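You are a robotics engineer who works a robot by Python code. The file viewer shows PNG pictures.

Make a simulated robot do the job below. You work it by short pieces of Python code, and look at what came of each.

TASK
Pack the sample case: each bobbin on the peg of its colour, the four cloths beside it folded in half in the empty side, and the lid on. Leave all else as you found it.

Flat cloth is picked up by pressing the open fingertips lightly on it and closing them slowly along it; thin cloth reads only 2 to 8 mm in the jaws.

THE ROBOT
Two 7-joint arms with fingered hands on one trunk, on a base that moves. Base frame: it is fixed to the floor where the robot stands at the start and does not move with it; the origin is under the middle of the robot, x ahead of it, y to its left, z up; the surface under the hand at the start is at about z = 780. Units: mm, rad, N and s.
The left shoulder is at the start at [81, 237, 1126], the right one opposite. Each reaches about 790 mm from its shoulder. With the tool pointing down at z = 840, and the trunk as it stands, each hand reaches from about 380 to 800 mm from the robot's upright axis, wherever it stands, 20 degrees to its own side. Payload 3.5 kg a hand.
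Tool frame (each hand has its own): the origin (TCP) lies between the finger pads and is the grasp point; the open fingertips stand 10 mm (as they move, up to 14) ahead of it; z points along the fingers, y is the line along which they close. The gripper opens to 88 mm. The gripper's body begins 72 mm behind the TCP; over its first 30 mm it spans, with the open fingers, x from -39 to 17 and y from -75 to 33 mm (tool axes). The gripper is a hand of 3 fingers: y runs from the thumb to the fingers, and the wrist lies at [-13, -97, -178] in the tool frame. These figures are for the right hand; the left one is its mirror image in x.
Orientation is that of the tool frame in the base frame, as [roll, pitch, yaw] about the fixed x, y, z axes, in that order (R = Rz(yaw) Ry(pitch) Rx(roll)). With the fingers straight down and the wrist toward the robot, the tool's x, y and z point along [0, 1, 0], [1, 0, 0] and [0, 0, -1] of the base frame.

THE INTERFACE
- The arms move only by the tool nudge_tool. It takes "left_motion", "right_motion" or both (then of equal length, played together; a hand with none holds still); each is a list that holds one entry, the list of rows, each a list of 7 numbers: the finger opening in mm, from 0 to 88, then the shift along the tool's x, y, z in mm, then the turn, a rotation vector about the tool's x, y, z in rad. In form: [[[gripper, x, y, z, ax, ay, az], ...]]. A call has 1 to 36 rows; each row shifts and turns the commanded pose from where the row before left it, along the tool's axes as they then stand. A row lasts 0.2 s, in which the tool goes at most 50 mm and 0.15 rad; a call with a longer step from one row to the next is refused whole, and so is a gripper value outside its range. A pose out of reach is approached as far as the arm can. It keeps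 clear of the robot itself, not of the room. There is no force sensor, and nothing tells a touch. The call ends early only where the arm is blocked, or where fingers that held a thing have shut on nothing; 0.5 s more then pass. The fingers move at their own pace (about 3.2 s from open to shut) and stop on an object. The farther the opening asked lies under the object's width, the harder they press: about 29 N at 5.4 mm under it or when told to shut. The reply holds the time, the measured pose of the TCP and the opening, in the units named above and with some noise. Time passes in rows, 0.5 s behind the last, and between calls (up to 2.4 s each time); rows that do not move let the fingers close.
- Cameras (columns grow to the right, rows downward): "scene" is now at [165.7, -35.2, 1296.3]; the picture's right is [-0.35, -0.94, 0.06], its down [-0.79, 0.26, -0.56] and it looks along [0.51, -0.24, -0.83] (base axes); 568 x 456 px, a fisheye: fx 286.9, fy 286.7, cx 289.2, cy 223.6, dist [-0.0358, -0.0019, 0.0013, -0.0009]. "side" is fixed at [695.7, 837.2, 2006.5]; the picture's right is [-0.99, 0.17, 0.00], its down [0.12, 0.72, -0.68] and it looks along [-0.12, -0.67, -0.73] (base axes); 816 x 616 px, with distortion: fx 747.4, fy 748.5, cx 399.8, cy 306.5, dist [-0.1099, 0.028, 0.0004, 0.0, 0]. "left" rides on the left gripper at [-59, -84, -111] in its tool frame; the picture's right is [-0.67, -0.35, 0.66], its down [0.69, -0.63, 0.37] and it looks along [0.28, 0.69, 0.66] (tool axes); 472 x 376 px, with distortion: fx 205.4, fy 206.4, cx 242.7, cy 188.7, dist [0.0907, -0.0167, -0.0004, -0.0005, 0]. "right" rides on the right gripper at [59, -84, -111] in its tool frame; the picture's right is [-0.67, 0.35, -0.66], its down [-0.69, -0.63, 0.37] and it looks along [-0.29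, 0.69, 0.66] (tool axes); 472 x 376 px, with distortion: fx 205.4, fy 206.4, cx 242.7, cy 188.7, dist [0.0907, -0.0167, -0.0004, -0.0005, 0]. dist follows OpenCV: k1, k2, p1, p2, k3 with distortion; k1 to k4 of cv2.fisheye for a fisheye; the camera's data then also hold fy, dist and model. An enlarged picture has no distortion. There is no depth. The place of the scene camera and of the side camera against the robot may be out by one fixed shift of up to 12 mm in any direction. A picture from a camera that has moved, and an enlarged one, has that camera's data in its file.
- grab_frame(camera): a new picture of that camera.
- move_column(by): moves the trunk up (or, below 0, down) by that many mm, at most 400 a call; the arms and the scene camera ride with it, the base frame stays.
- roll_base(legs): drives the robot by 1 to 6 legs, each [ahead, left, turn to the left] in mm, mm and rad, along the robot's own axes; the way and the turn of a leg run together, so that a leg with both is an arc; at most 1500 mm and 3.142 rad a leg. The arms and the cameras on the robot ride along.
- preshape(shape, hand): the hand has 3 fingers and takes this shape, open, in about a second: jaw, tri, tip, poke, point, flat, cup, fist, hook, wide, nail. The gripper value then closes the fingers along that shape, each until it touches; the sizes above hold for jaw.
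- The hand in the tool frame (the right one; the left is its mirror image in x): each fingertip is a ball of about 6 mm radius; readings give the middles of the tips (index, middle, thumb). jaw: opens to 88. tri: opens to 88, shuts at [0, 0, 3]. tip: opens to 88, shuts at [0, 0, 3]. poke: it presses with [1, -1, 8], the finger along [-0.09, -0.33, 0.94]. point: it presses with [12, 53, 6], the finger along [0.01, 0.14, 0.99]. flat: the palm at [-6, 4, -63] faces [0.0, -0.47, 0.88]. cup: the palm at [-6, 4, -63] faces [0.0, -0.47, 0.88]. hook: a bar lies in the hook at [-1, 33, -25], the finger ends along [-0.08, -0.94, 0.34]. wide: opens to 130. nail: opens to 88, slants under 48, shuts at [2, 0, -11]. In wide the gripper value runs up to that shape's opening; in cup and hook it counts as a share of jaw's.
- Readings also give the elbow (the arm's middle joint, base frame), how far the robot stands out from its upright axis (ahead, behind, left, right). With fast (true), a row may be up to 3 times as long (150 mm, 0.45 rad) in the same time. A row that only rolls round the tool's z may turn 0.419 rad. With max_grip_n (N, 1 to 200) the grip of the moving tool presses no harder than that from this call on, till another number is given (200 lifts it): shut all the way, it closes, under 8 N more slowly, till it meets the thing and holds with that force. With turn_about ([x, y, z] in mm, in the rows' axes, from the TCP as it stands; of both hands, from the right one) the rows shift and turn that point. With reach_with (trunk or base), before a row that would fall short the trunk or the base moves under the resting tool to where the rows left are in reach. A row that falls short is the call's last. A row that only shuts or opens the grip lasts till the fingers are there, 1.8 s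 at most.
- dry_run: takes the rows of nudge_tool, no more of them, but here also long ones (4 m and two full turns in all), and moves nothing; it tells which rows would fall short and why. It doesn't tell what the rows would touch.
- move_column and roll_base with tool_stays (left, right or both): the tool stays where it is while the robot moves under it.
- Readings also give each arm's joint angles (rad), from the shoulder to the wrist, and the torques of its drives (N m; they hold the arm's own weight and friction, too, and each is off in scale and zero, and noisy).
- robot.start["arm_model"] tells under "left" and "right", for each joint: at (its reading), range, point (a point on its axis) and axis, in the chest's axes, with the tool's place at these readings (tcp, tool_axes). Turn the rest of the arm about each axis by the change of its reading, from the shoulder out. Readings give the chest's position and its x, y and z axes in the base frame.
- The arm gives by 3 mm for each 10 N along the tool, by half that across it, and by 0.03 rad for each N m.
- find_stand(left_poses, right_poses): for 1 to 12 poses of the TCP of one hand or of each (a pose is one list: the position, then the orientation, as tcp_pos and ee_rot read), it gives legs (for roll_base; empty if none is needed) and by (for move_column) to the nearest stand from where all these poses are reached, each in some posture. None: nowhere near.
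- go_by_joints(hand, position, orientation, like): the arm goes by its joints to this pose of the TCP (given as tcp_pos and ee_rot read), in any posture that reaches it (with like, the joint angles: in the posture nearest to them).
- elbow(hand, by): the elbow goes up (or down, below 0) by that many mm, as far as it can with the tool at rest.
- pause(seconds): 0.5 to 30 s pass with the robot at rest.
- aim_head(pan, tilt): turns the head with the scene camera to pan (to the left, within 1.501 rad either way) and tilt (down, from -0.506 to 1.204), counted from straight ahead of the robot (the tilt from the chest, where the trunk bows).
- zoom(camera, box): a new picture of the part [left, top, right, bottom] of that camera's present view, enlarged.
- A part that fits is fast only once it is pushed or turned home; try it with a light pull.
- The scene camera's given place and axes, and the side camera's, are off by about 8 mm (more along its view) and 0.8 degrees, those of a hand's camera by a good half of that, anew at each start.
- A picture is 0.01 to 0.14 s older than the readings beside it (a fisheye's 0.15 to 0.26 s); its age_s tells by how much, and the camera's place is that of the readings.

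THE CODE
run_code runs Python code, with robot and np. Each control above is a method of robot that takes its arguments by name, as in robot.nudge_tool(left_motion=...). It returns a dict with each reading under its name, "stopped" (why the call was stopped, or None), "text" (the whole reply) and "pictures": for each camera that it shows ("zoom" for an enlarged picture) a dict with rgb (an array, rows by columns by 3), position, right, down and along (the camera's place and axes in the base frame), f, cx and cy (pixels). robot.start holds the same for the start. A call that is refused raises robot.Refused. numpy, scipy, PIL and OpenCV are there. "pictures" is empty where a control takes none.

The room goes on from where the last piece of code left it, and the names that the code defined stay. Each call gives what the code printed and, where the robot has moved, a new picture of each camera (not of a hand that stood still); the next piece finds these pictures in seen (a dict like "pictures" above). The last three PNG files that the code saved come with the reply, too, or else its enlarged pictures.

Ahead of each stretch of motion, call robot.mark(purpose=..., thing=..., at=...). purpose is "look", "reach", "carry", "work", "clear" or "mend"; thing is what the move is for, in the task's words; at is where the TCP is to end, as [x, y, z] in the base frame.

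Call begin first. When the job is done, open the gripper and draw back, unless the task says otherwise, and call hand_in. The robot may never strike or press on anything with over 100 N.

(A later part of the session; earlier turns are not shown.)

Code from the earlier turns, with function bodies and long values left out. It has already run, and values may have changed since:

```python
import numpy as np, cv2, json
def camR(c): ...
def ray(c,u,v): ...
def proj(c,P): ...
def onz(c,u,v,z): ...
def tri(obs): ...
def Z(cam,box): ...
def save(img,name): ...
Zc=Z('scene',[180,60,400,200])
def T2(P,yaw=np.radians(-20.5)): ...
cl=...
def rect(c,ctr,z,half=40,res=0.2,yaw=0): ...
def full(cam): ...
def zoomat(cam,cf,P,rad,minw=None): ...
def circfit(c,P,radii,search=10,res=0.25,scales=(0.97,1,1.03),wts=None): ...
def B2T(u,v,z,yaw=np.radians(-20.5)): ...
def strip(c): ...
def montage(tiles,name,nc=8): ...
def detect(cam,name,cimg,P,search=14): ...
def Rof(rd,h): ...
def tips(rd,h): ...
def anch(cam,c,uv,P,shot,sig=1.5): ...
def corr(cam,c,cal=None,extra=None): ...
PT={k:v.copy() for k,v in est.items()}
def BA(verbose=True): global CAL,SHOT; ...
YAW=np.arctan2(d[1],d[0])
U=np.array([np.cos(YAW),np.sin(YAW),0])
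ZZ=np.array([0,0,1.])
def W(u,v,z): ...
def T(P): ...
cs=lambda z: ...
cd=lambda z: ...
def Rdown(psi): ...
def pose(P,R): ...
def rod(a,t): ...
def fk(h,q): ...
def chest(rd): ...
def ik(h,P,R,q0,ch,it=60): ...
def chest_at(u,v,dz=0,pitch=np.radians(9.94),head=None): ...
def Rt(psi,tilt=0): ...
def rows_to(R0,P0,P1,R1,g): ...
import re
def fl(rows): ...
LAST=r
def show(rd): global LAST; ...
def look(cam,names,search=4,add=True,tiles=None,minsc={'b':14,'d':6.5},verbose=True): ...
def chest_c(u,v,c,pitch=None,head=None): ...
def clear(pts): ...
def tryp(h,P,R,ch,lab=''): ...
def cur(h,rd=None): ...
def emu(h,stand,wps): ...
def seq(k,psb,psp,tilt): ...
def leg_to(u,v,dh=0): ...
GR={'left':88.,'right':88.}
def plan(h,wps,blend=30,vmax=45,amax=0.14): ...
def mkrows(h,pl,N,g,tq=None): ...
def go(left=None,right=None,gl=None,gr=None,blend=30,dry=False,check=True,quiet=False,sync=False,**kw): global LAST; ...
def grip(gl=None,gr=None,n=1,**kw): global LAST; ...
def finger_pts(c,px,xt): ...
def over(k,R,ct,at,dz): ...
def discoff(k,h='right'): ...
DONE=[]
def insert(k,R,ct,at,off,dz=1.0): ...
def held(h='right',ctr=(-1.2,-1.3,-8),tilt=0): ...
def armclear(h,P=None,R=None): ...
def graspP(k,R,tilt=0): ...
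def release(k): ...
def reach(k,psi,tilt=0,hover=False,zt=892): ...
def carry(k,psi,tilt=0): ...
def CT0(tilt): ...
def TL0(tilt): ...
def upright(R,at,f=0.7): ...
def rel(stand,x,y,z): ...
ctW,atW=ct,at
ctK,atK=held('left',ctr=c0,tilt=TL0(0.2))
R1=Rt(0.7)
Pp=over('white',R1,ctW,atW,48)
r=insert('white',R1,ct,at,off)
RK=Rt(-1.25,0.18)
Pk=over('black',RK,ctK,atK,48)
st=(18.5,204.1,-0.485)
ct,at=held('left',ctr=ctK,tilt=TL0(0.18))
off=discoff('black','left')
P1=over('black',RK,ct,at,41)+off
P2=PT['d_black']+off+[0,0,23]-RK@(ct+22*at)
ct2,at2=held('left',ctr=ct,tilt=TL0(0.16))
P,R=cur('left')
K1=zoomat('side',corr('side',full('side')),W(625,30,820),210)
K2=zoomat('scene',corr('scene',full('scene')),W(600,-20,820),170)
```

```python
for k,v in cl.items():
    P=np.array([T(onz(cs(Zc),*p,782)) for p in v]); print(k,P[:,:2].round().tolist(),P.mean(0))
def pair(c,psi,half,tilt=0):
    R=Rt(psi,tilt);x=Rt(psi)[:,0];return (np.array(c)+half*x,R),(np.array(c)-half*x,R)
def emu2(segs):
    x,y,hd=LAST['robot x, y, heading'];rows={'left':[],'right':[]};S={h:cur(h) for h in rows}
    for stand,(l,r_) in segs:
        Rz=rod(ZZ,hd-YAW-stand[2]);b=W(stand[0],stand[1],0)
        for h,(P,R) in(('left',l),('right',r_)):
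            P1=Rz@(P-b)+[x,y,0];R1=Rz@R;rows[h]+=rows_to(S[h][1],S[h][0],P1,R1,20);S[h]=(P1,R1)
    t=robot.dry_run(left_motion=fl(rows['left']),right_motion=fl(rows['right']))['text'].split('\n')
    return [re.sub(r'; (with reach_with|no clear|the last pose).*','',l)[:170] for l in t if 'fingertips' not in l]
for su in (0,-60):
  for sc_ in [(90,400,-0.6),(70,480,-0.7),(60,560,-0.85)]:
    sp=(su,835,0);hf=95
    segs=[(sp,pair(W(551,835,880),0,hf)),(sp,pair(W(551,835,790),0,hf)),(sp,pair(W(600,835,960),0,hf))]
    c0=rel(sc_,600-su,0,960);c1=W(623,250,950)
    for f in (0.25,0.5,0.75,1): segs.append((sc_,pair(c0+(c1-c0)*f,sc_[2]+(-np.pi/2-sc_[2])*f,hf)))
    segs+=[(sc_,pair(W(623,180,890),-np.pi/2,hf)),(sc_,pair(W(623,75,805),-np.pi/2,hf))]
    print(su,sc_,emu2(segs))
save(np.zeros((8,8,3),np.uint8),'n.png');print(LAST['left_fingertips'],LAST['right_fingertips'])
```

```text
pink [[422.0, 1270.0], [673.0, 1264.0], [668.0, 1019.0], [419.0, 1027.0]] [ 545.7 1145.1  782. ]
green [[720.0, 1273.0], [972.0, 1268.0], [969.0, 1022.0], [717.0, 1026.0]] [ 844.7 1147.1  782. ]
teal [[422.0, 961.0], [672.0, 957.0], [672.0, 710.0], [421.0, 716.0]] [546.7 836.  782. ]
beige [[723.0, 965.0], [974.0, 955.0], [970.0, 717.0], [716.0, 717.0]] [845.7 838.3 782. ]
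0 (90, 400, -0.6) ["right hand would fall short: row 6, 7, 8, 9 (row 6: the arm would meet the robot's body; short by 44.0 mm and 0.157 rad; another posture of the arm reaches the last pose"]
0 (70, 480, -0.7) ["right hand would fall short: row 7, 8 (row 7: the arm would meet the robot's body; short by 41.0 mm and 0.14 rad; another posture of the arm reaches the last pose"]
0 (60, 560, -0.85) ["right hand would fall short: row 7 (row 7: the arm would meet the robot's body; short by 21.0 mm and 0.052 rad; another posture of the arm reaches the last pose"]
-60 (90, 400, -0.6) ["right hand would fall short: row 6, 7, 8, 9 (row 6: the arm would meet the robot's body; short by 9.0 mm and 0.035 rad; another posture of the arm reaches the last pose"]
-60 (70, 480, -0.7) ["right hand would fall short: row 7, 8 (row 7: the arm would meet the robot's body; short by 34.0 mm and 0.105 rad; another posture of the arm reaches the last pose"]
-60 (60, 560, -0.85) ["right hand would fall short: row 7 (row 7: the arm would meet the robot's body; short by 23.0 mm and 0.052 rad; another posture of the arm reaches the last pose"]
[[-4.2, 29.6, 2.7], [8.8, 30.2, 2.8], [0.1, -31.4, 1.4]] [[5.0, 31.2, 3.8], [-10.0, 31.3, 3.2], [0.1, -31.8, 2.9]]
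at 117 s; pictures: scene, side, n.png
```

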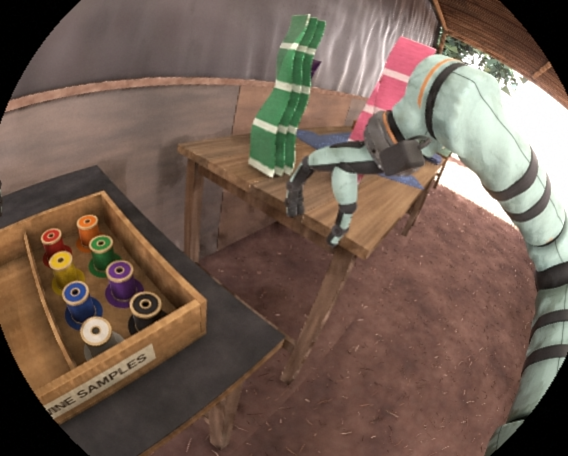

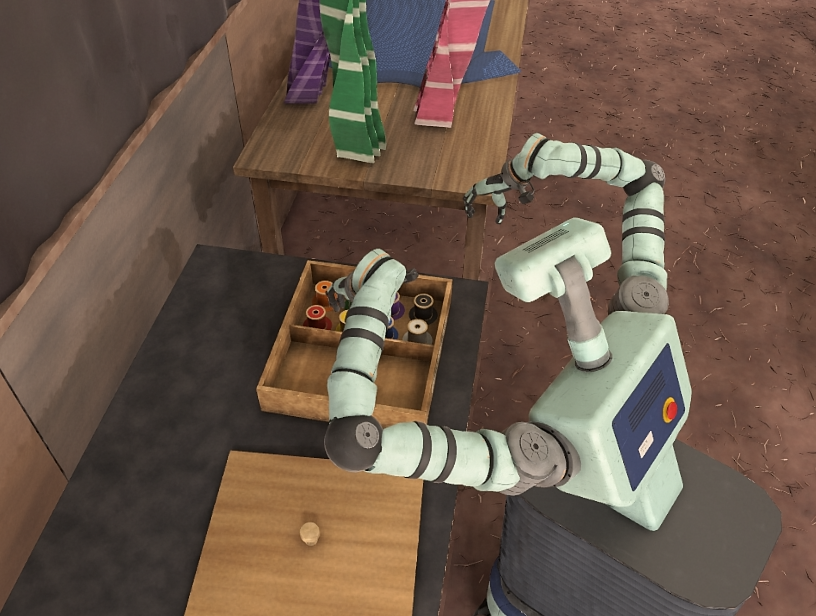

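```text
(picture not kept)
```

```python
robot.mark(purpose='reach',thing='teal cloth',at=list(W(547,930,790)))
r=robot.move_column(by=90,tool_stays='both');show(r);print(r['chest position'],r['chest axes'])
r=robot.aim_head(pan=0,tilt=0.55);LAST=r
def test(su,cu,sc_,hf=95):
    sp=(su,835,0)
    segs=[(sp,pair(W(cu,835,880),0,hf)),(sp,pair(W(cu,835,790),0,hf)),(sp,pair(W(su+590,835,960),0,hf))]
    c0=rel(sc_,590,0,960);c1=W(623,240,940)
    for f in (0.25,0.5,0.75,1): segs.append((sc_,pair(c0+(c1-c0)*f,sc_[2]+(-np.pi/2-sc_[2])*f,hf)))
    segs+=[(sc_,pair(W(623,180,890),-np.pi/2,hf)),(sc_,pair(W(623,75,805),-np.pi/2,hf))]
    print(su,cu,sc_,emu2(segs))
for sc_ in [(100,330,-0.5),(90,400,-0.6),(70,400,-0.7),(80,480,-0.7),(80,500,-0.85)]:
    test(0,547,sc_)
test(155,846,(90,400,-0.6))
save(np.zeros((8,8,3),np.uint8),'n.png')
```

```text
t 119.5 stopped: None
  left T [630.2  75.8 947.1] g 48.3 elbow [ 512.  429. 1133.] q [2.08, 1.3, -1.5, 1.92, 1.74, -1.35, 1.44]
  right T [ 408.  -262.3  948.5] g 51.8 elbow [  38. -354. 1116.] q [1.92, 1.54, -1.33, 2.04, 1.83, -1.28, 1.11]
  base [ 18.6 204.1] -0.485 trunk [-111.0, 344.0]
[132.5, 130.9, 1020.6] [[0.6364, -0.7057, -0.3113], [0.7427, 0.6696, 0.0003], [0.2083, -0.2314, 0.9503]]
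0 547 (100, 330, -0.5) ["right hand would fall short: row 7, 8, 9 (row 7: the arm would meet the robot's body; short by 51.0 mm and 0.192 rad; another posture of the arm reaches the last pose"]
0 547 (90, 400, -0.6) ["right hand would fall short: row 7, 8 (row 7: the arm would meet the robot's body; short by 22.0 mm and 0.087 rad; another posture of the arm reaches the last pose"]
0 547 (70, 400, -0.7) ["right hand would fall short: row 7, 8, 9 (row 7: the arm would meet the robot's body; short by 62.0 mm and 0.175 rad; another posture of the arm reaches the last pose"]
0 547 (80, 480, -0.7) ["right hand would fall short: row 7 (row 7: the arm would meet the robot's body; short by 7.0 mm and 0.035 rad; another posture of the arm reaches the last pose"]
0 547 (80, 500, -0.85) ["right hand would fall short: row 7, 8, 9 (row 7: the arm would meet the robot's body; short by 47.0 mm and 0.122 rad; another posture of the arm reaches the last pose"]
155 846 (90, 400, -0.6) ["right hand would fall short: row 7, 8 (row 7: the arm would meet the robot's body; short by 22.0 mm and 0.087 rad; another posture of the arm reaches the last pose"]
at 121 s; pictures: scene, side, n.png
```

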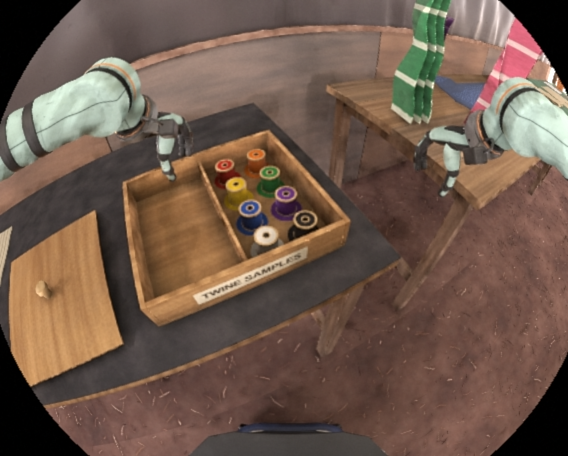

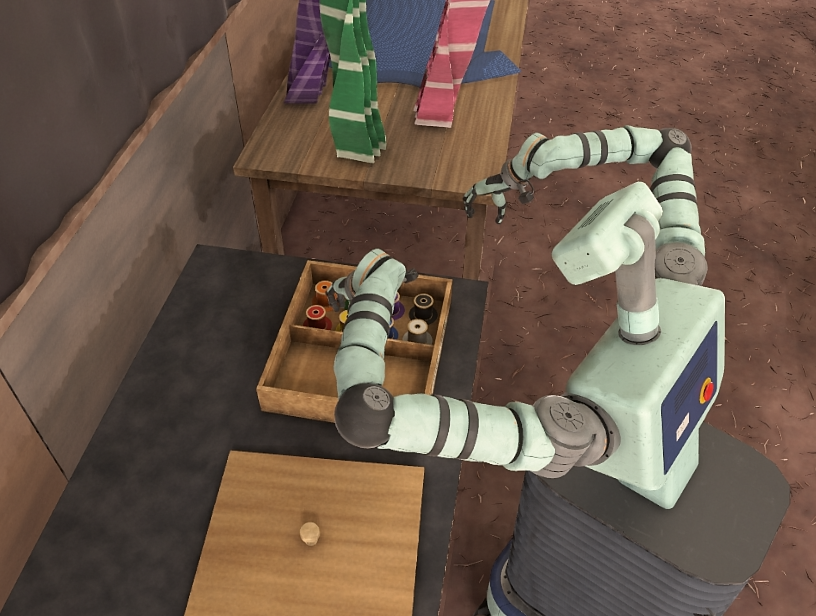

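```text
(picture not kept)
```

```python
def face(uc,vc,z,half=92,yaw=np.pi/2,far='left',sk=0):
    s=1 if far=='left' else -1;e=rod(ZZ,sk)@U
    return (W(uc,vc,z)+s*half*e,Rt(-yaw+sk)),(W(uc,vc,z)-s*half*e,Rt(yaw+sk))
def chest_c(u,v,c,th=0):
    p=np.radians(np.interp(c,[-200,-180,-90,0],[31.1,28.67,18.14,9.94]));Rz=rod(ZZ,YAW+th)
    return W(u,v,0)+Rz@np.array([-29.7+305*np.sin(p),0,822+c+305*np.cos(p)]),Rz@rod(np.array([0,1.,0]),p)
def feas(st,c,pr):
    out=[]
    for h,(P,R) in zip(('left','right'),pr):
        q,e,pts=ik(h,P,R,[2.0,1.0,-1.3,1.4,1.8,-1.3,1.0],chest_c(st[0],st[1],c,st[2]),100);out.append(f'e{e:.0f}' if e>1 else f'q4={q[3]:.2f}')
    return out
for c in (-180,-130,-90):
  for th,u in((0,160),(-0.2,145),(-0.35,125)):
    for yaw in (1.57,1.3):
        print(c,th,yaw,[ (dv,feas((u,838+dv,th),c,face(843,838,790,yaw=yaw))) for dv in (-100,0,100)])
for sc_ in [(60,130,0),(60,250,-0.25),(20,300,-0.3),(80,330,-0.4)]:
    sp=(0,900,sc_[2])
    print(sc_,emu2([(sp,face(547,836,880)),(sp,face(547,836,790)),(sp,face(547,836,950)),(sc_,face(623,260,950)),(sc_,face(623,180,890)),(sc_,face(623,80,805))]))
save(np.zeros((8,8,3),np.uint8),'n.png')
```

```text
-180 0 1.57 [(-100, ['e20', 'q4=1.38']), (0, ['e35', 'q4=1.60']), (100, ['e165', 'q4=1.69'])]
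-180 0 1.3 [(-100, ['q4=0.38', 'q4=1.51']), (0, ['e9', 'q4=1.73']), (100, ['e59', 'q4=1.82'])]
-180 -0.2 1.57 [(-100, ['q4=0.45', 'q4=0.84']), (0, ['e2', 'q4=1.18']), (100, ['e23', 'q4=1.33'])]
-180 -0.2 1.3 [(-100, ['q4=0.84', 'q4=1.05']), (0, ['q4=0.75', 'q4=1.34']), (100, ['e2', 'q4=1.48'])]
-180 -0.35 1.57 [(-100, ['q4=0.56', 'e27']), (0, ['q4=0.52', 'q4=0.53']), (100, ['e8', 'q4=0.84'])]
-180 -0.35 1.3 [(-100, ['q4=0.89', 'e5']), (0, ['q4=0.87', 'q4=0.87']), (100, ['q4=0.63', 'q4=1.08'])]
-130 0 1.57 [(-100, ['e79', 'q4=1.24']), (0, ['e231', 'q4=1.47']), (100, ['e113', 'q4=1.57'])]
-130 0 1.3 [(-100, ['e19', 'q4=1.39']), (0, ['e36', 'q4=1.61']), (100, ['e79', 'q4=1.71'])]
-130 -0.2 1.57 [(-100, ['e16', 'q4=0.58']), (0, ['e24', 'q4=1.01']), (100, ['e63', 'q4=1.17'])]
-130 -0.2 1.3 [(-100, ['q4=0.50', 'q4=0.88']), (0, ['e2', 'q4=1.20']), (100, ['e24', 'q4=1.34'])]
-130 -0.35 1.57 [(-100, ['e9', 'e83']), (0, ['e12', 'e8']), (100, ['e33', 'q4=0.53'])]
-130 -0.35 1.3 [(-100, ['q4=0.62', 'e20']), (0, ['q4=0.56', 'q4=0.62']), (100, ['e8', 'q4=0.88'])]
-90 0 1.57 [(-100, ['e153', 'q4=1.06']), (0, ['e162', 'q4=1.31']), (100, ['e242', 'q4=1.42'])]
-90 0 1.3 [(-100, ['e51', 'q4=1.23']), (0, ['e236', 'q4=1.46']), (100, ['e191', 'q4=1.56'])]
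-90 -0.2 1.57 [(-100, ['e138', 'e8']), (0, ['e58', 'q4=0.76']), (100, ['e183', 'q4=0.96'])]
-90 -0.2 1.3 [(-100, ['e16', 'q4=0.60']), (0, ['e59', 'q4=1.01']), (100, ['e214', 'q4=1.17'])]
-90 -0.35 1.57 [(-100, ['e93', 'e116']), (0, ['e123', 'e85']), (100, ['e83', 'e11'])]
-90 -0.35 1.3 [(-100, ['e8', 'e55']), (0, ['e12', 'e7']), (100, ['e35', 'q4=0.56'])]
(60, 130, 0) ['every row is in reach']
(60, 250, -0.25) ['every row is in reach']
(20, 300, -0.3) ['left hand would fall short: row 6 (row 6: the arm is stretched; short by 21.0 mm and 0.0 rad']
(80, 330, -0.4) ['every row is in reach']
at 121 s; pictures: scene, side, n.png
```

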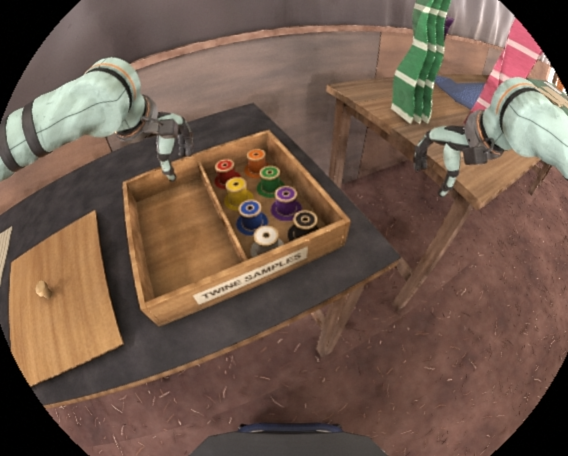

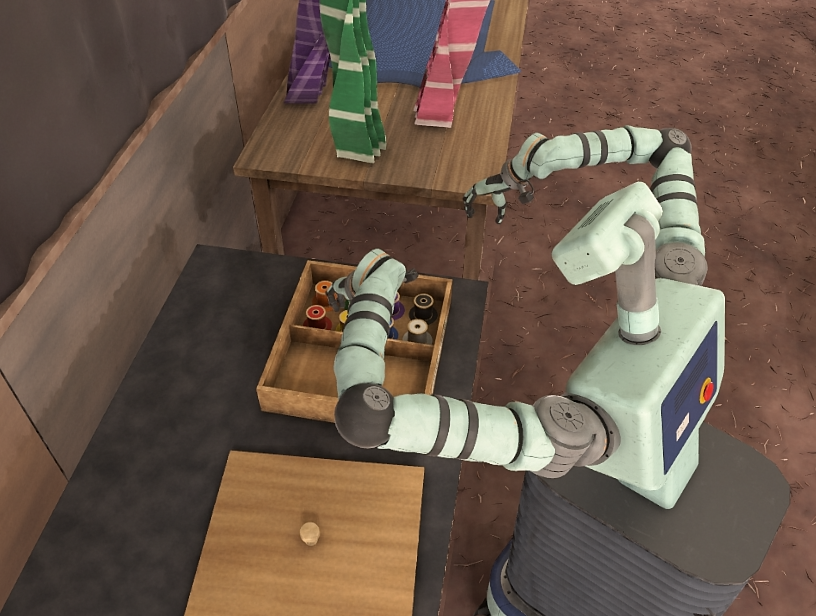

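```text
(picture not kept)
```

```python
robot.mark(purpose='reach',thing='teal cloth',at=list(W(639,836,790)))
r=robot.roll_base(legs=[leg_to(10,890,-0.2)]);show(r)
def topview(c,uc,vc,half=170,res=0.5,z=782): return rect(c,W(uc,vc,0),z,half,res,YAW)
cf=corr('scene',full('scene'));zt_=corr('scene',zoomat('scene',cf,W(547,836,782),200))
save(topview(zt_,547,836),'t.png')
```

```text
t 125.0 stopped: None
  left T [635.2 936.1 948.6] g 48.3 elbow [ 426. 1243. 1134.] q [2.08, 1.31, -1.5, 1.92, 1.74, -1.36, 1.44]
  right T [513.4 549.9 950. ] g 51.8 elbow [ 182.  361. 1116.] q [1.92, 1.54, -1.33, 2.05, 1.83, -1.29, 1.11]
  base [ 18.5 892.8] -0.212 trunk [-110.0, 345.0]
at 125 s; pictures: scene, right, left, side, t.png
```

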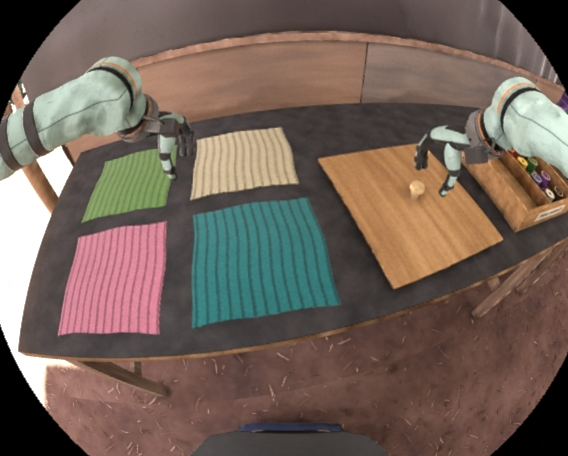

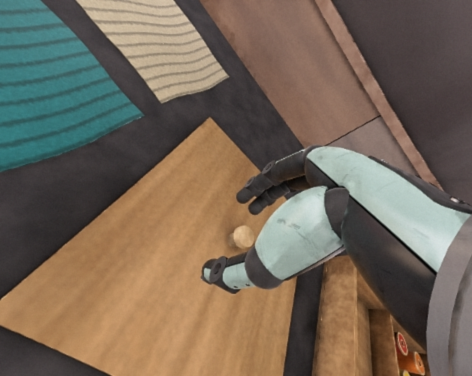

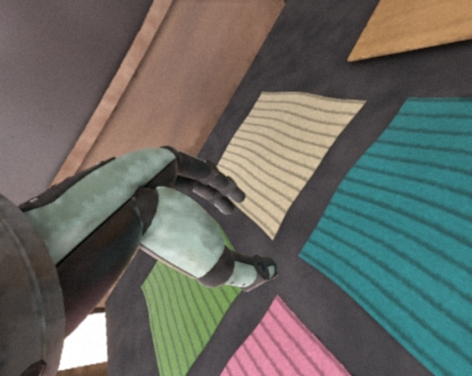

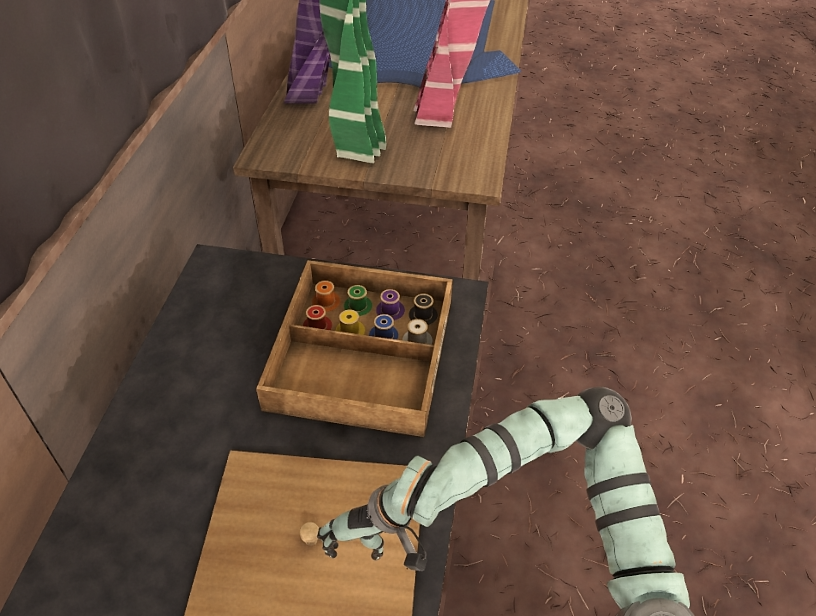

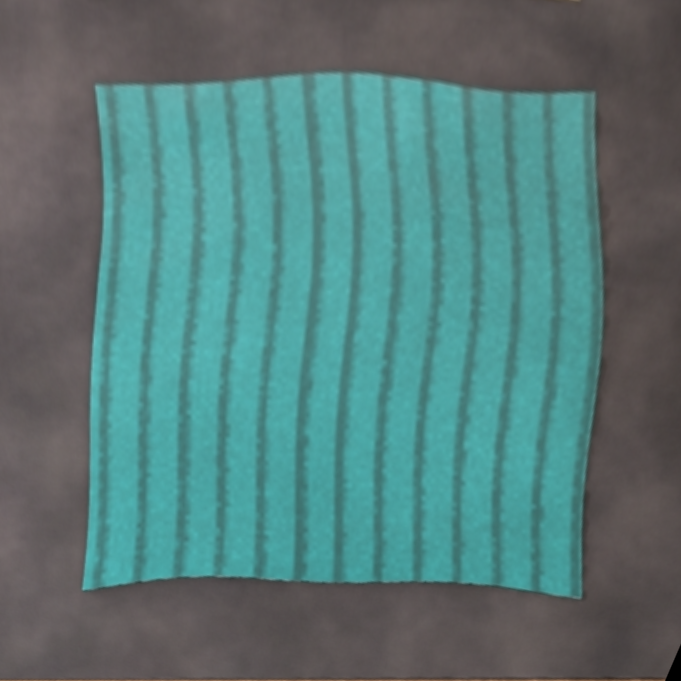

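```python
from scipy import ndimage as ndi
def cloth_mask(im,seed=None):
    lab=cv2.cvtColor(cv2.GaussianBlur(im,(0,0),1.2),cv2.COLOR_RGB2LAB).astype(float);n=im.shape[0];s=seed or (n//2,n//2)
    ref=np.median(lab[s[0]-40:s[0]+40,s[1]-40:s[1]+40].reshape(-1,3),0)
    bg=np.median(np.vstack([lab[20:50,100:-100].reshape(-1,3),lab[-50:-20,100:-100].reshape(-1,3),lab[100:-100,20:50].reshape(-1,3),lab[100:-100,-50:-20].reshape(-1,3)]),0)
    w=np.array([0.35,1,1]);m=np.linalg.norm((lab-ref)*w,axis=2)<np.linalg.norm((lab-bg)*w,axis=2)
    m=ndi.binary_fill_holes(ndi.binary_closing(m,iterations=4));m=ndi.binary_opening(m,iterations=2);L,_=ndi.label(m);return L==L[s]
def pinchpts(c,uc,vc,inset=30):
    im=topview(c,uc,vc);m=cloth_mask(im);f=lambda i,c0:c0+170-0.5*i
    cols=np.where(m.any(0))[0];cm=int(cols.mean());rows=np.where(m[:,cm])[0];out=[]
    for rw in (rows[0]+2*inset,rows[-1]-2*inset):
        cc=np.where(m[rw])[0];out.append([f(rw,uc),f((cc[0]+cc[-1])/2,vc)]);print('width',(cc[-1]-cc[0])/2)
        cv2.circle(im,(int((cc[0]+cc[-1])/2),int(rw)),5,(255,0,0),-1)
    cv2.drawContours(im,cv2.findContours(m.astype(np.uint8),0,1)[0],-1,(255,255,0),1);print('far/near',np.round(out,1).tolist(),'length',(rows[-1]-rows[0])/2)
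    return np.array(out),im
pp,im=pinchpts(zt_,547,836)
RLf,RRf=Rt(-np.pi/2),Rt(np.pi/2)
def tcp_for(h,p,z):
    R=RLf if h=='left' else RRf;return W(p[0],p[1],z)+(-1 if h=='left' else 1)*1.0*R[:,0]
zc0=793.5
robot.mark(purpose='reach',thing='teal cloth',at=list(tcp_for('left',pp[0],791)))
go(left=[(tcp_for('left',pp[0],850),RLf),(tcp_for('left',pp[0],zc0),RLf,15)],right=[(tcp_for('right',pp[1],850),RRf),(tcp_for('right',pp[1],zc0),RRf,15)],gl=44,gr=44,sync=True,blend=30)
def state():
    for h in('left','right'): print(h,T(cur(h)[0]),'tipz',tips(LAST,h)[:,2],'tq',LAST[h+'_joint torques'],LAST[h+'_fingertips'])
state()
a=Z('left',[170,130,350,330]);b_=Z('right',[130,130,310,330]);save(np.hstack([a['rgb'],b_['rgb']]),'hh.png')
```

```text
width 246.0
width 246.0
far/near [[650.5, 833.0], [457.0, 839.0]] length 253.5
t 129.1 stopped: None
  left T [650.3 832.6 793.1] g 43.8 elbow [ 480. 1155.  993.] q [1.6, 0.85, -1.2, 1.31, 2.2, -1.16, -0.38]
  right T [456.7 839.7 792.6] g 43.8 elbow [349. 481. 990.] q [1.63, 0.75, -1.28, 1.87, 1.97, -1.08, -0.11]
  base [ 18.5 892.7] -0.212 trunk [-110.0, 345.0]
   ["left joints allow a turn about the tool's z of: [0.873, -2.967]", "right joints allow a turn about the tool's z of: [2.094, -1.396]"]
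  err left [ 0.8 -0.4 -0.4] [-0.  4.  2.] rows 16
  err right [ 0.7  0.7 -0.9] [-3.  1.  2.] rows 16
left [650.3 832.6 793.1] tipz [790.3 790.3 790.6] tq [15.14, 3.53, 5.79, 0.01, 0.1, 0.37, -0.06] [[-4.3, 27.9, 2.9], [8.8, 28.6, 2.8], [0.1, -27.7, 2.5]]
right [456.7 839.7 792.6] tipz [789.2 789.5 790.1] tq [13.09, 3.15, 5.97, -0.05, 0.15, 0.21, -0.01] [[4.3, 27.7, 3.3], [-8.7, 28.0, 3.0], [-0.1, -28.3, 2.6]]
at 129 s; pictures: scene, right, left, side, hh.png
```

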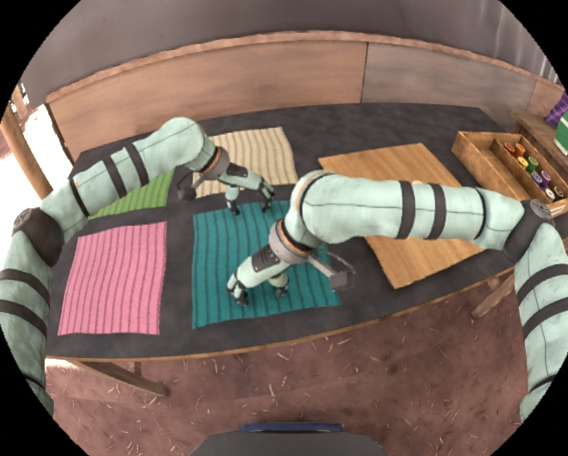

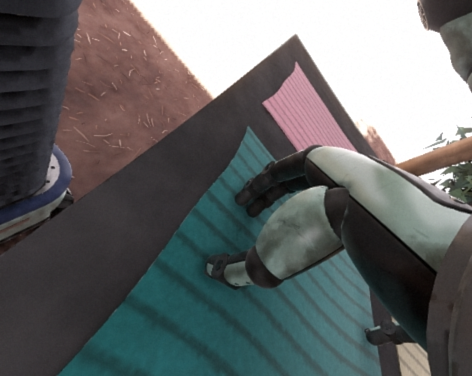

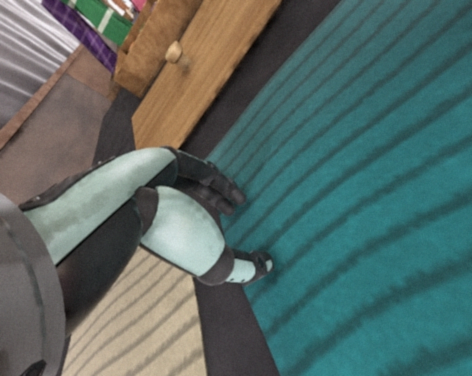

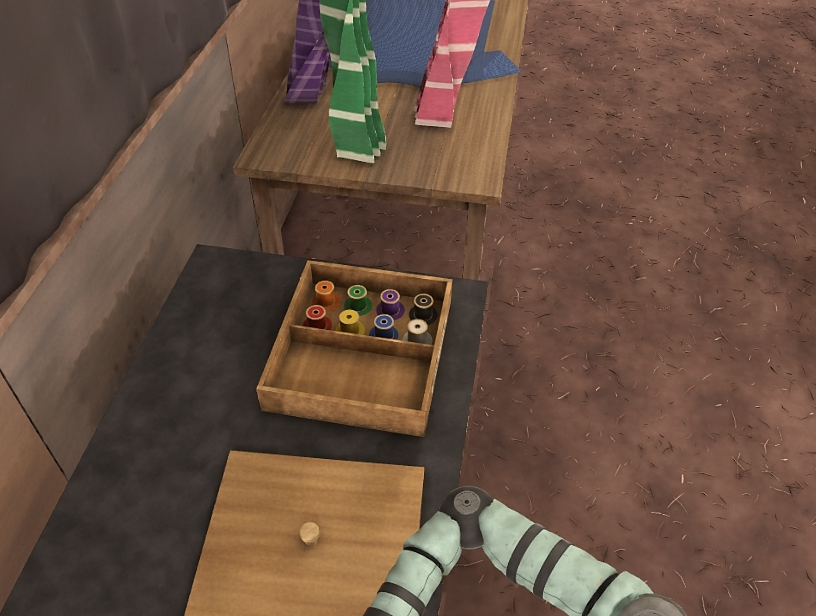

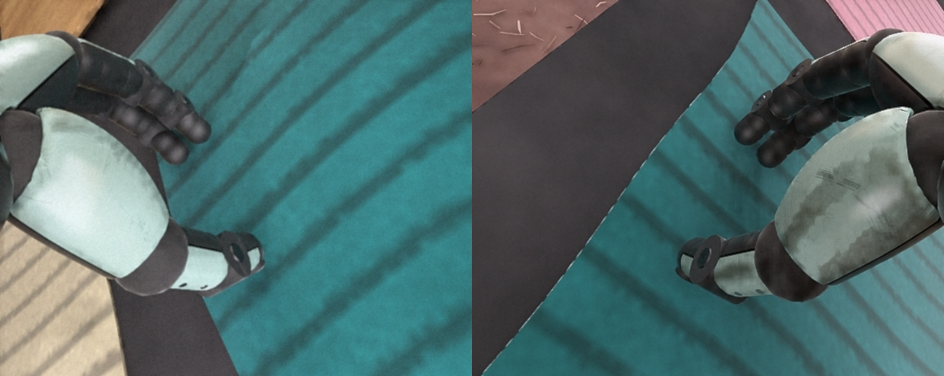

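```python
cL=corr('left',full('left'));cR_=corr('right',full('right'))
ims=[topview(c,547,836,res=0.7) for c in (zt_,cL,cR_)]
for im_ in ims:
    for p in pp: cv2.drawMarker(im_,(int((836+170-p[1])/0.7),int((547+170-p[0])/0.7)),(255,0,0),cv2.MARKER_CROSS,14,1)
    for g in range(0,486,50): cv2.line(im_,(g,0),(g,6),(255,255,255),1)
save(np.hstack(ims),'t.png')
def down(dz,n=1):
    global LAST
    LAST=robot.nudge_tool(**{h+'_motion':fl([[GR[h],0,0,(dz[h] if isinstance(dz,dict) else dz)/n,0,0,0]]*n) for h in('left','right')});state()
robot.mark(purpose='work',thing='teal cloth',at=list(tcp_for('left',pp[0],790)))
down({'left':3.2,'right':2.7})
```

```text
left [649.9 832.3 790.7] tipz [787.9 787.9 788.2] tq [14.67, 2.96, 5.78, -1.05, 0.15, 0.26, -0.1] [[-4.3, 27.9, 2.9], [8.8, 28.6, 2.8], [0.1, -27.7, 2.5]]
right [456.7 840.  790.4] tipz [787.1 787.4 787.2] tq [12.59, 3.59, 5.87, 0.12, 0.11, 0.14, -0.05] [[4.3, 27.7, 3.3], [-8.7, 28.0, 3.0], [-0.3, -29.3, 3.2]]
at 130 s; pictures: scene, side, t.png
```

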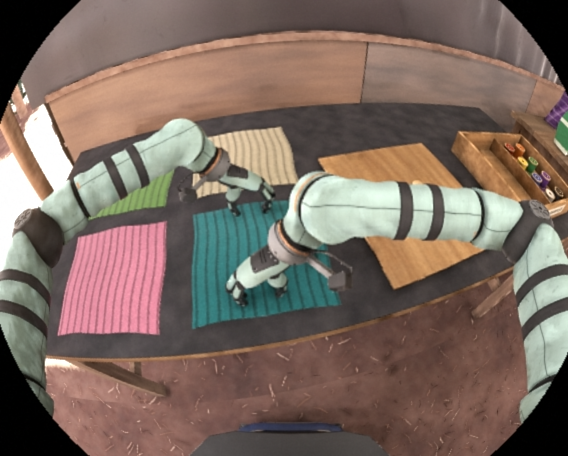

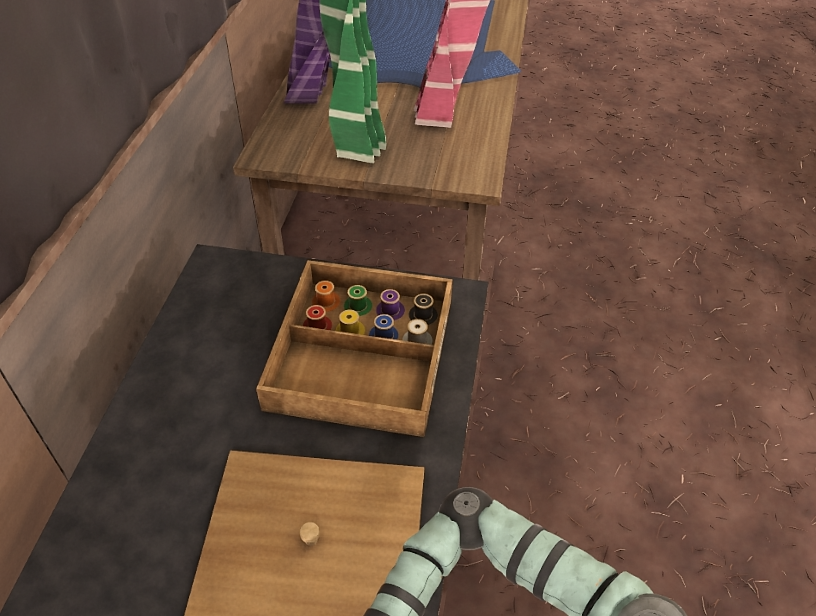

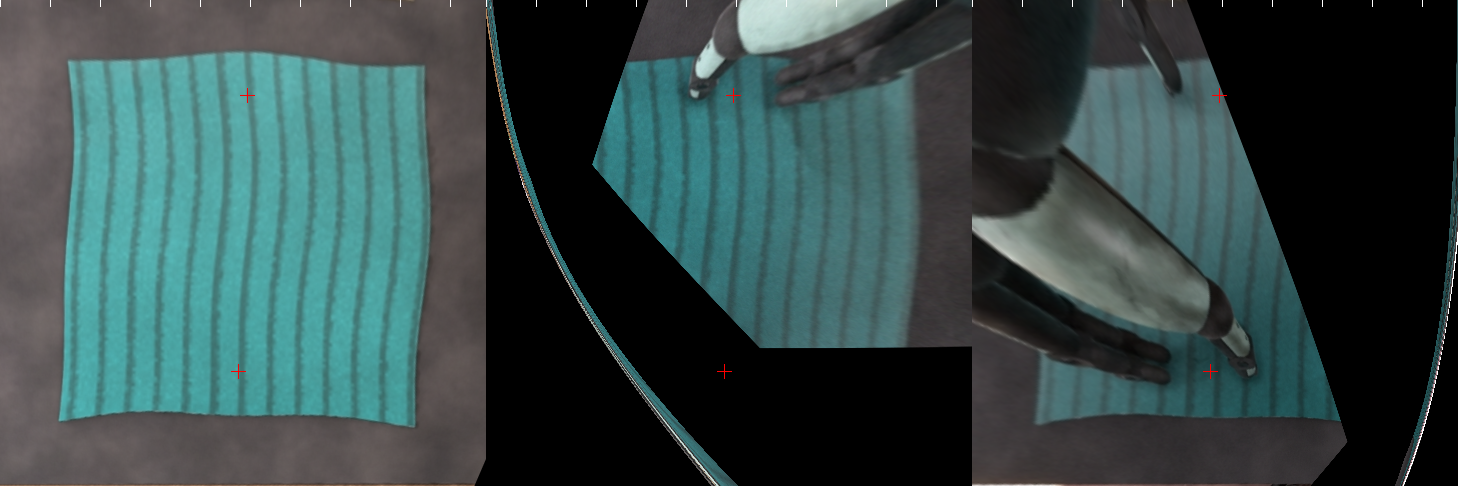

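```python
down({'left':2.0,'right':1.0})
def pinch():
    global LAST
    seq_=[39,34,29,24,19,14,0]
    LAST=robot.nudge_tool(left_motion=fl([[g,0,0,0,0,0,0] for g in seq_]),right_motion=fl([[g,0,0,0,0,0,0] for g in seq_]),max_grip_n=25);GR['left']=GR['right']=0
    print(LAST['clock'],LAST['stopped'],LAST['left_grip_width'],LAST['right_grip_width']);state()
pinch()
def hh():
    a=Z('left',[170,130,350,330]);b_=Z('right',[130,130,310,330]);save(np.hstack([a['rgb'],b_['rgb']]),'hh.png')
def sv(P,rad,name='sv.png'):
    z=zoomat('scene',corr('scene',full('scene')),P,rad);save(z['rgb'],name);return corr('scene',z)
hh();_=sv(W(547,836,782),190)
```

```text
left [649.9 832.  790.1] tipz [787.3 787.4 787.5] tq [12.74, 2.83, 4.57, -1.75, -0.18, 0.17, -0.08] [[-4.3, 27.9, 2.9], [8.8, 28.6, 2.8], [0.1, -27.7, 2.5]]
right [456.7 840.2 790.2] tipz [786.9 787.2 787. ] tq [12.0, 2.86, 5.64, -0.11, 0.31, 0.12, -0.05] [[4.3, 27.7, 3.3], [-8.7, 28.0, 3.0], [-0.3, -29.3, 3.2]]
131.6 stopped in row 2 (right hand): the held thing left the tool; the commanded pose is now the measured one 38.1 33.6
left [649.1 832.4 790.7] tipz [787.3 787.3 787.6] tq [13.69, 2.92, 5.18, -0.96, -0.03, 0.43, -0.1] [[-5.0, 27.2, 3.5], [9.1, 23.0, 3.4], [-0.1, -26.8, 3.0]]
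right [456.5 840.7 790.2] tipz [787.3 786.6 788. ] tq [12.51, 3.49, 5.43, -0.09, 0.09, 0.07, -0.08] [[5.5, 23.5, 2.8], [-7.9, 22.0, 3.5], [0.5, -24.5, 2.3]]
at 132 s; pictures: scene, right, left, side, hh.png, sv.png
```

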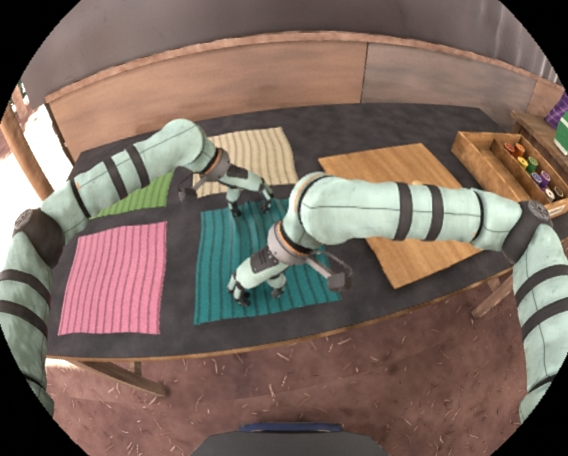

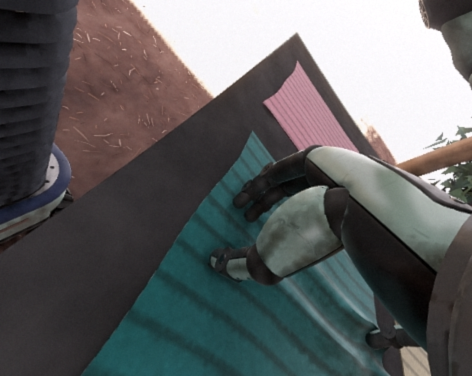

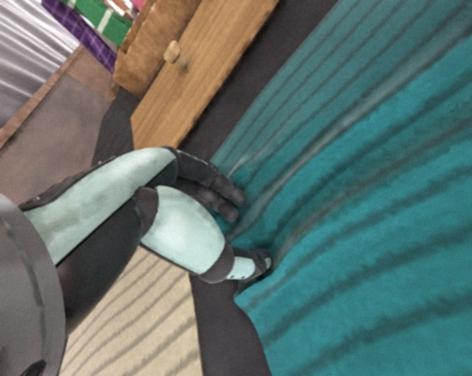

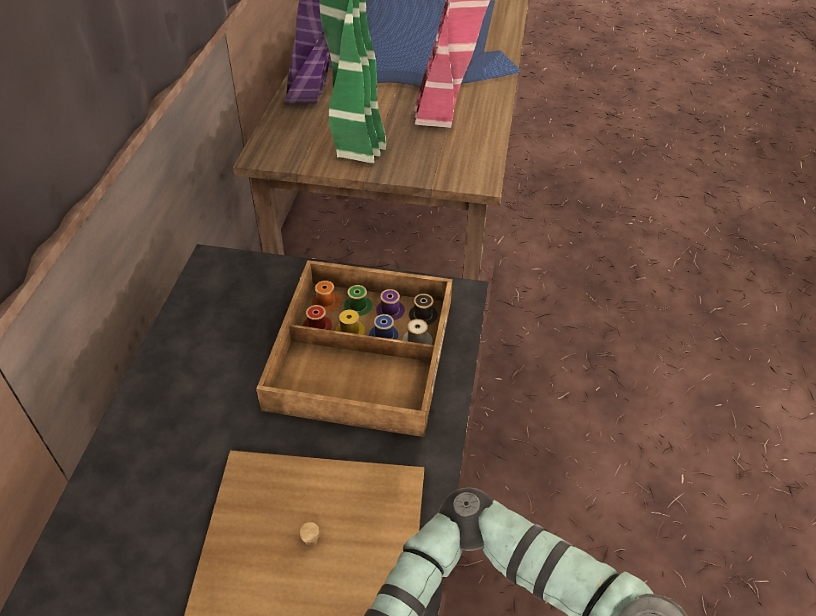

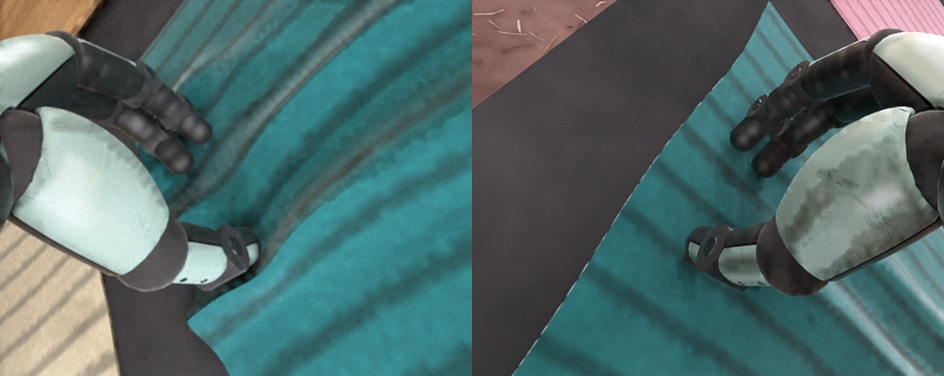

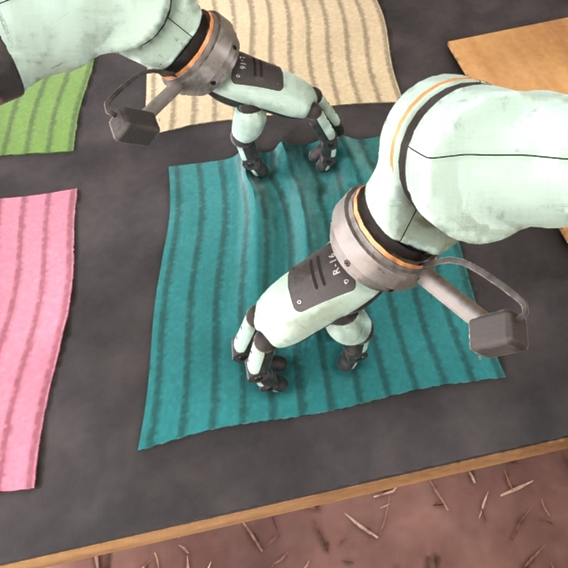

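```python
seq_=[29,24,19,14,0]
LAST=robot.nudge_tool(left_motion=fl([[g,0,0,0.1,0,0,0] for g in seq_]),right_motion=fl([[g,0,0,0.16,0,0,0] for g in seq_]),max_grip_n=25)
print(LAST['clock'],LAST['stopped'],LAST['left_grip_width'],LAST['right_grip_width']);state()
hh();_=sv(W(547,836,782),190)
```

```text
132.6 stopped in row 1 (right hand): the held thing left the tool; the commanded pose is now the measured one 34.6 22.8
left [649.2 832.2 790.7] tipz [786.4 788.1 787.6] tq [13.59, 2.45, 5.03, -0.9, 0.07, 0.33, -0.14] [[-5.5, 24.2, 4.4], [8.9, 25.8, 2.6], [0.0, -24.1, 3.1]]
right [456.6 840.6 790.2] tipz [787.6 787.5 788.6] tq [12.62, 3.23, 5.55, -0.08, 0.17, 0.06, -0.01] [[5.4, 17.9, 2.6], [-9.0, 20.0, 2.7], [0.2, -17.1, 1.6]]
at 133 s; pictures: scene, right, left, side, hh.png, sv.png
```

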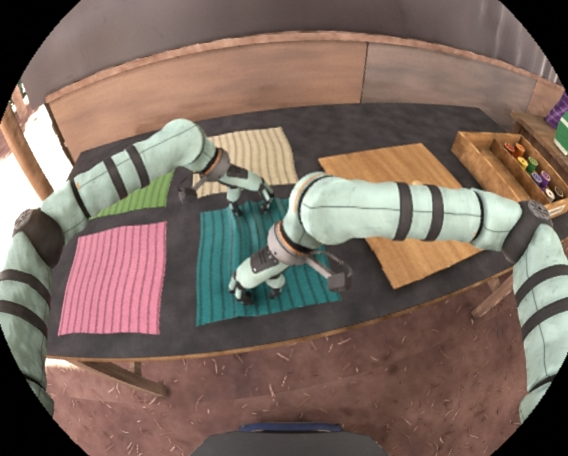

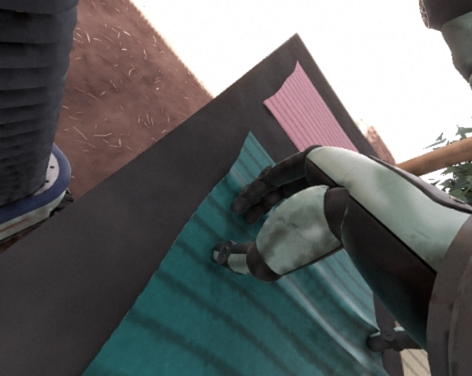

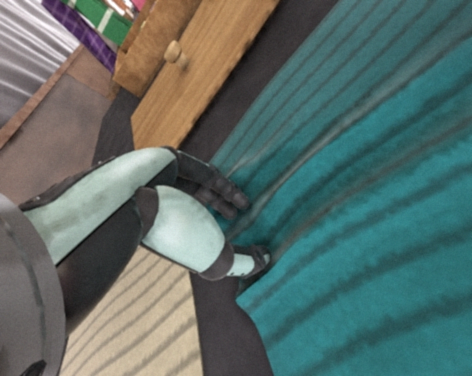

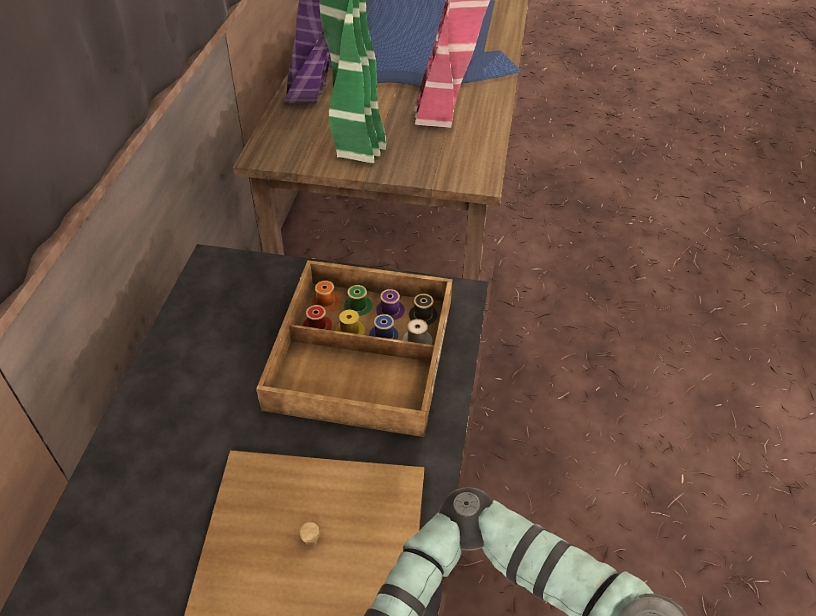

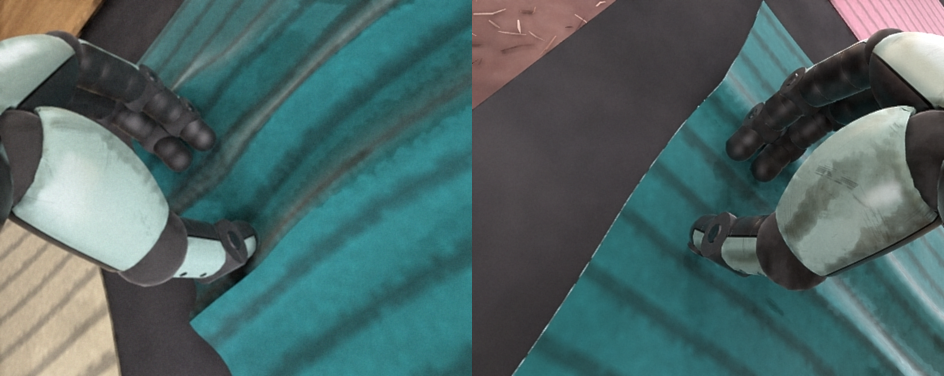

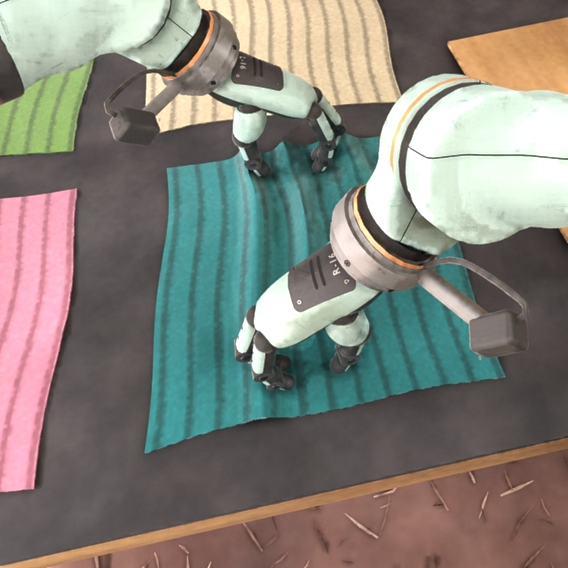

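```python
rd=grip(gl=0,gr=0,n=2);state()
hh();_=sv(W(547,836,782),190)
```

```text
grip t 138.4 None [('left', 34.3, [649.7, 832.3, 790.7]), ('right', 0.0, [456.7, 840.7, 790.1])]
left [649.7 832.3 790.7] tipz [788.6 787.6 787.6] tq [14.67, 2.92, 5.32, -0.44, 0.1, 0.41, -0.12] [[-5.5, 22.8, 2.2], [9.2, 23.1, 3.1], [0.0, -24.1, 3.1]]
right [456.7 840.7 790.1] tipz [788.4 788.1 789.2] tq [12.64, 3.28, 5.96, -0.07, 0.19, 0.2, -0.02] [[4.9, -1.5, 1.7], [-8.9, -2.0, 2.0], [-1.8, -0.2, 0.9]]
at 141 s; pictures: scene, right, side, hh.png, sv.png
```

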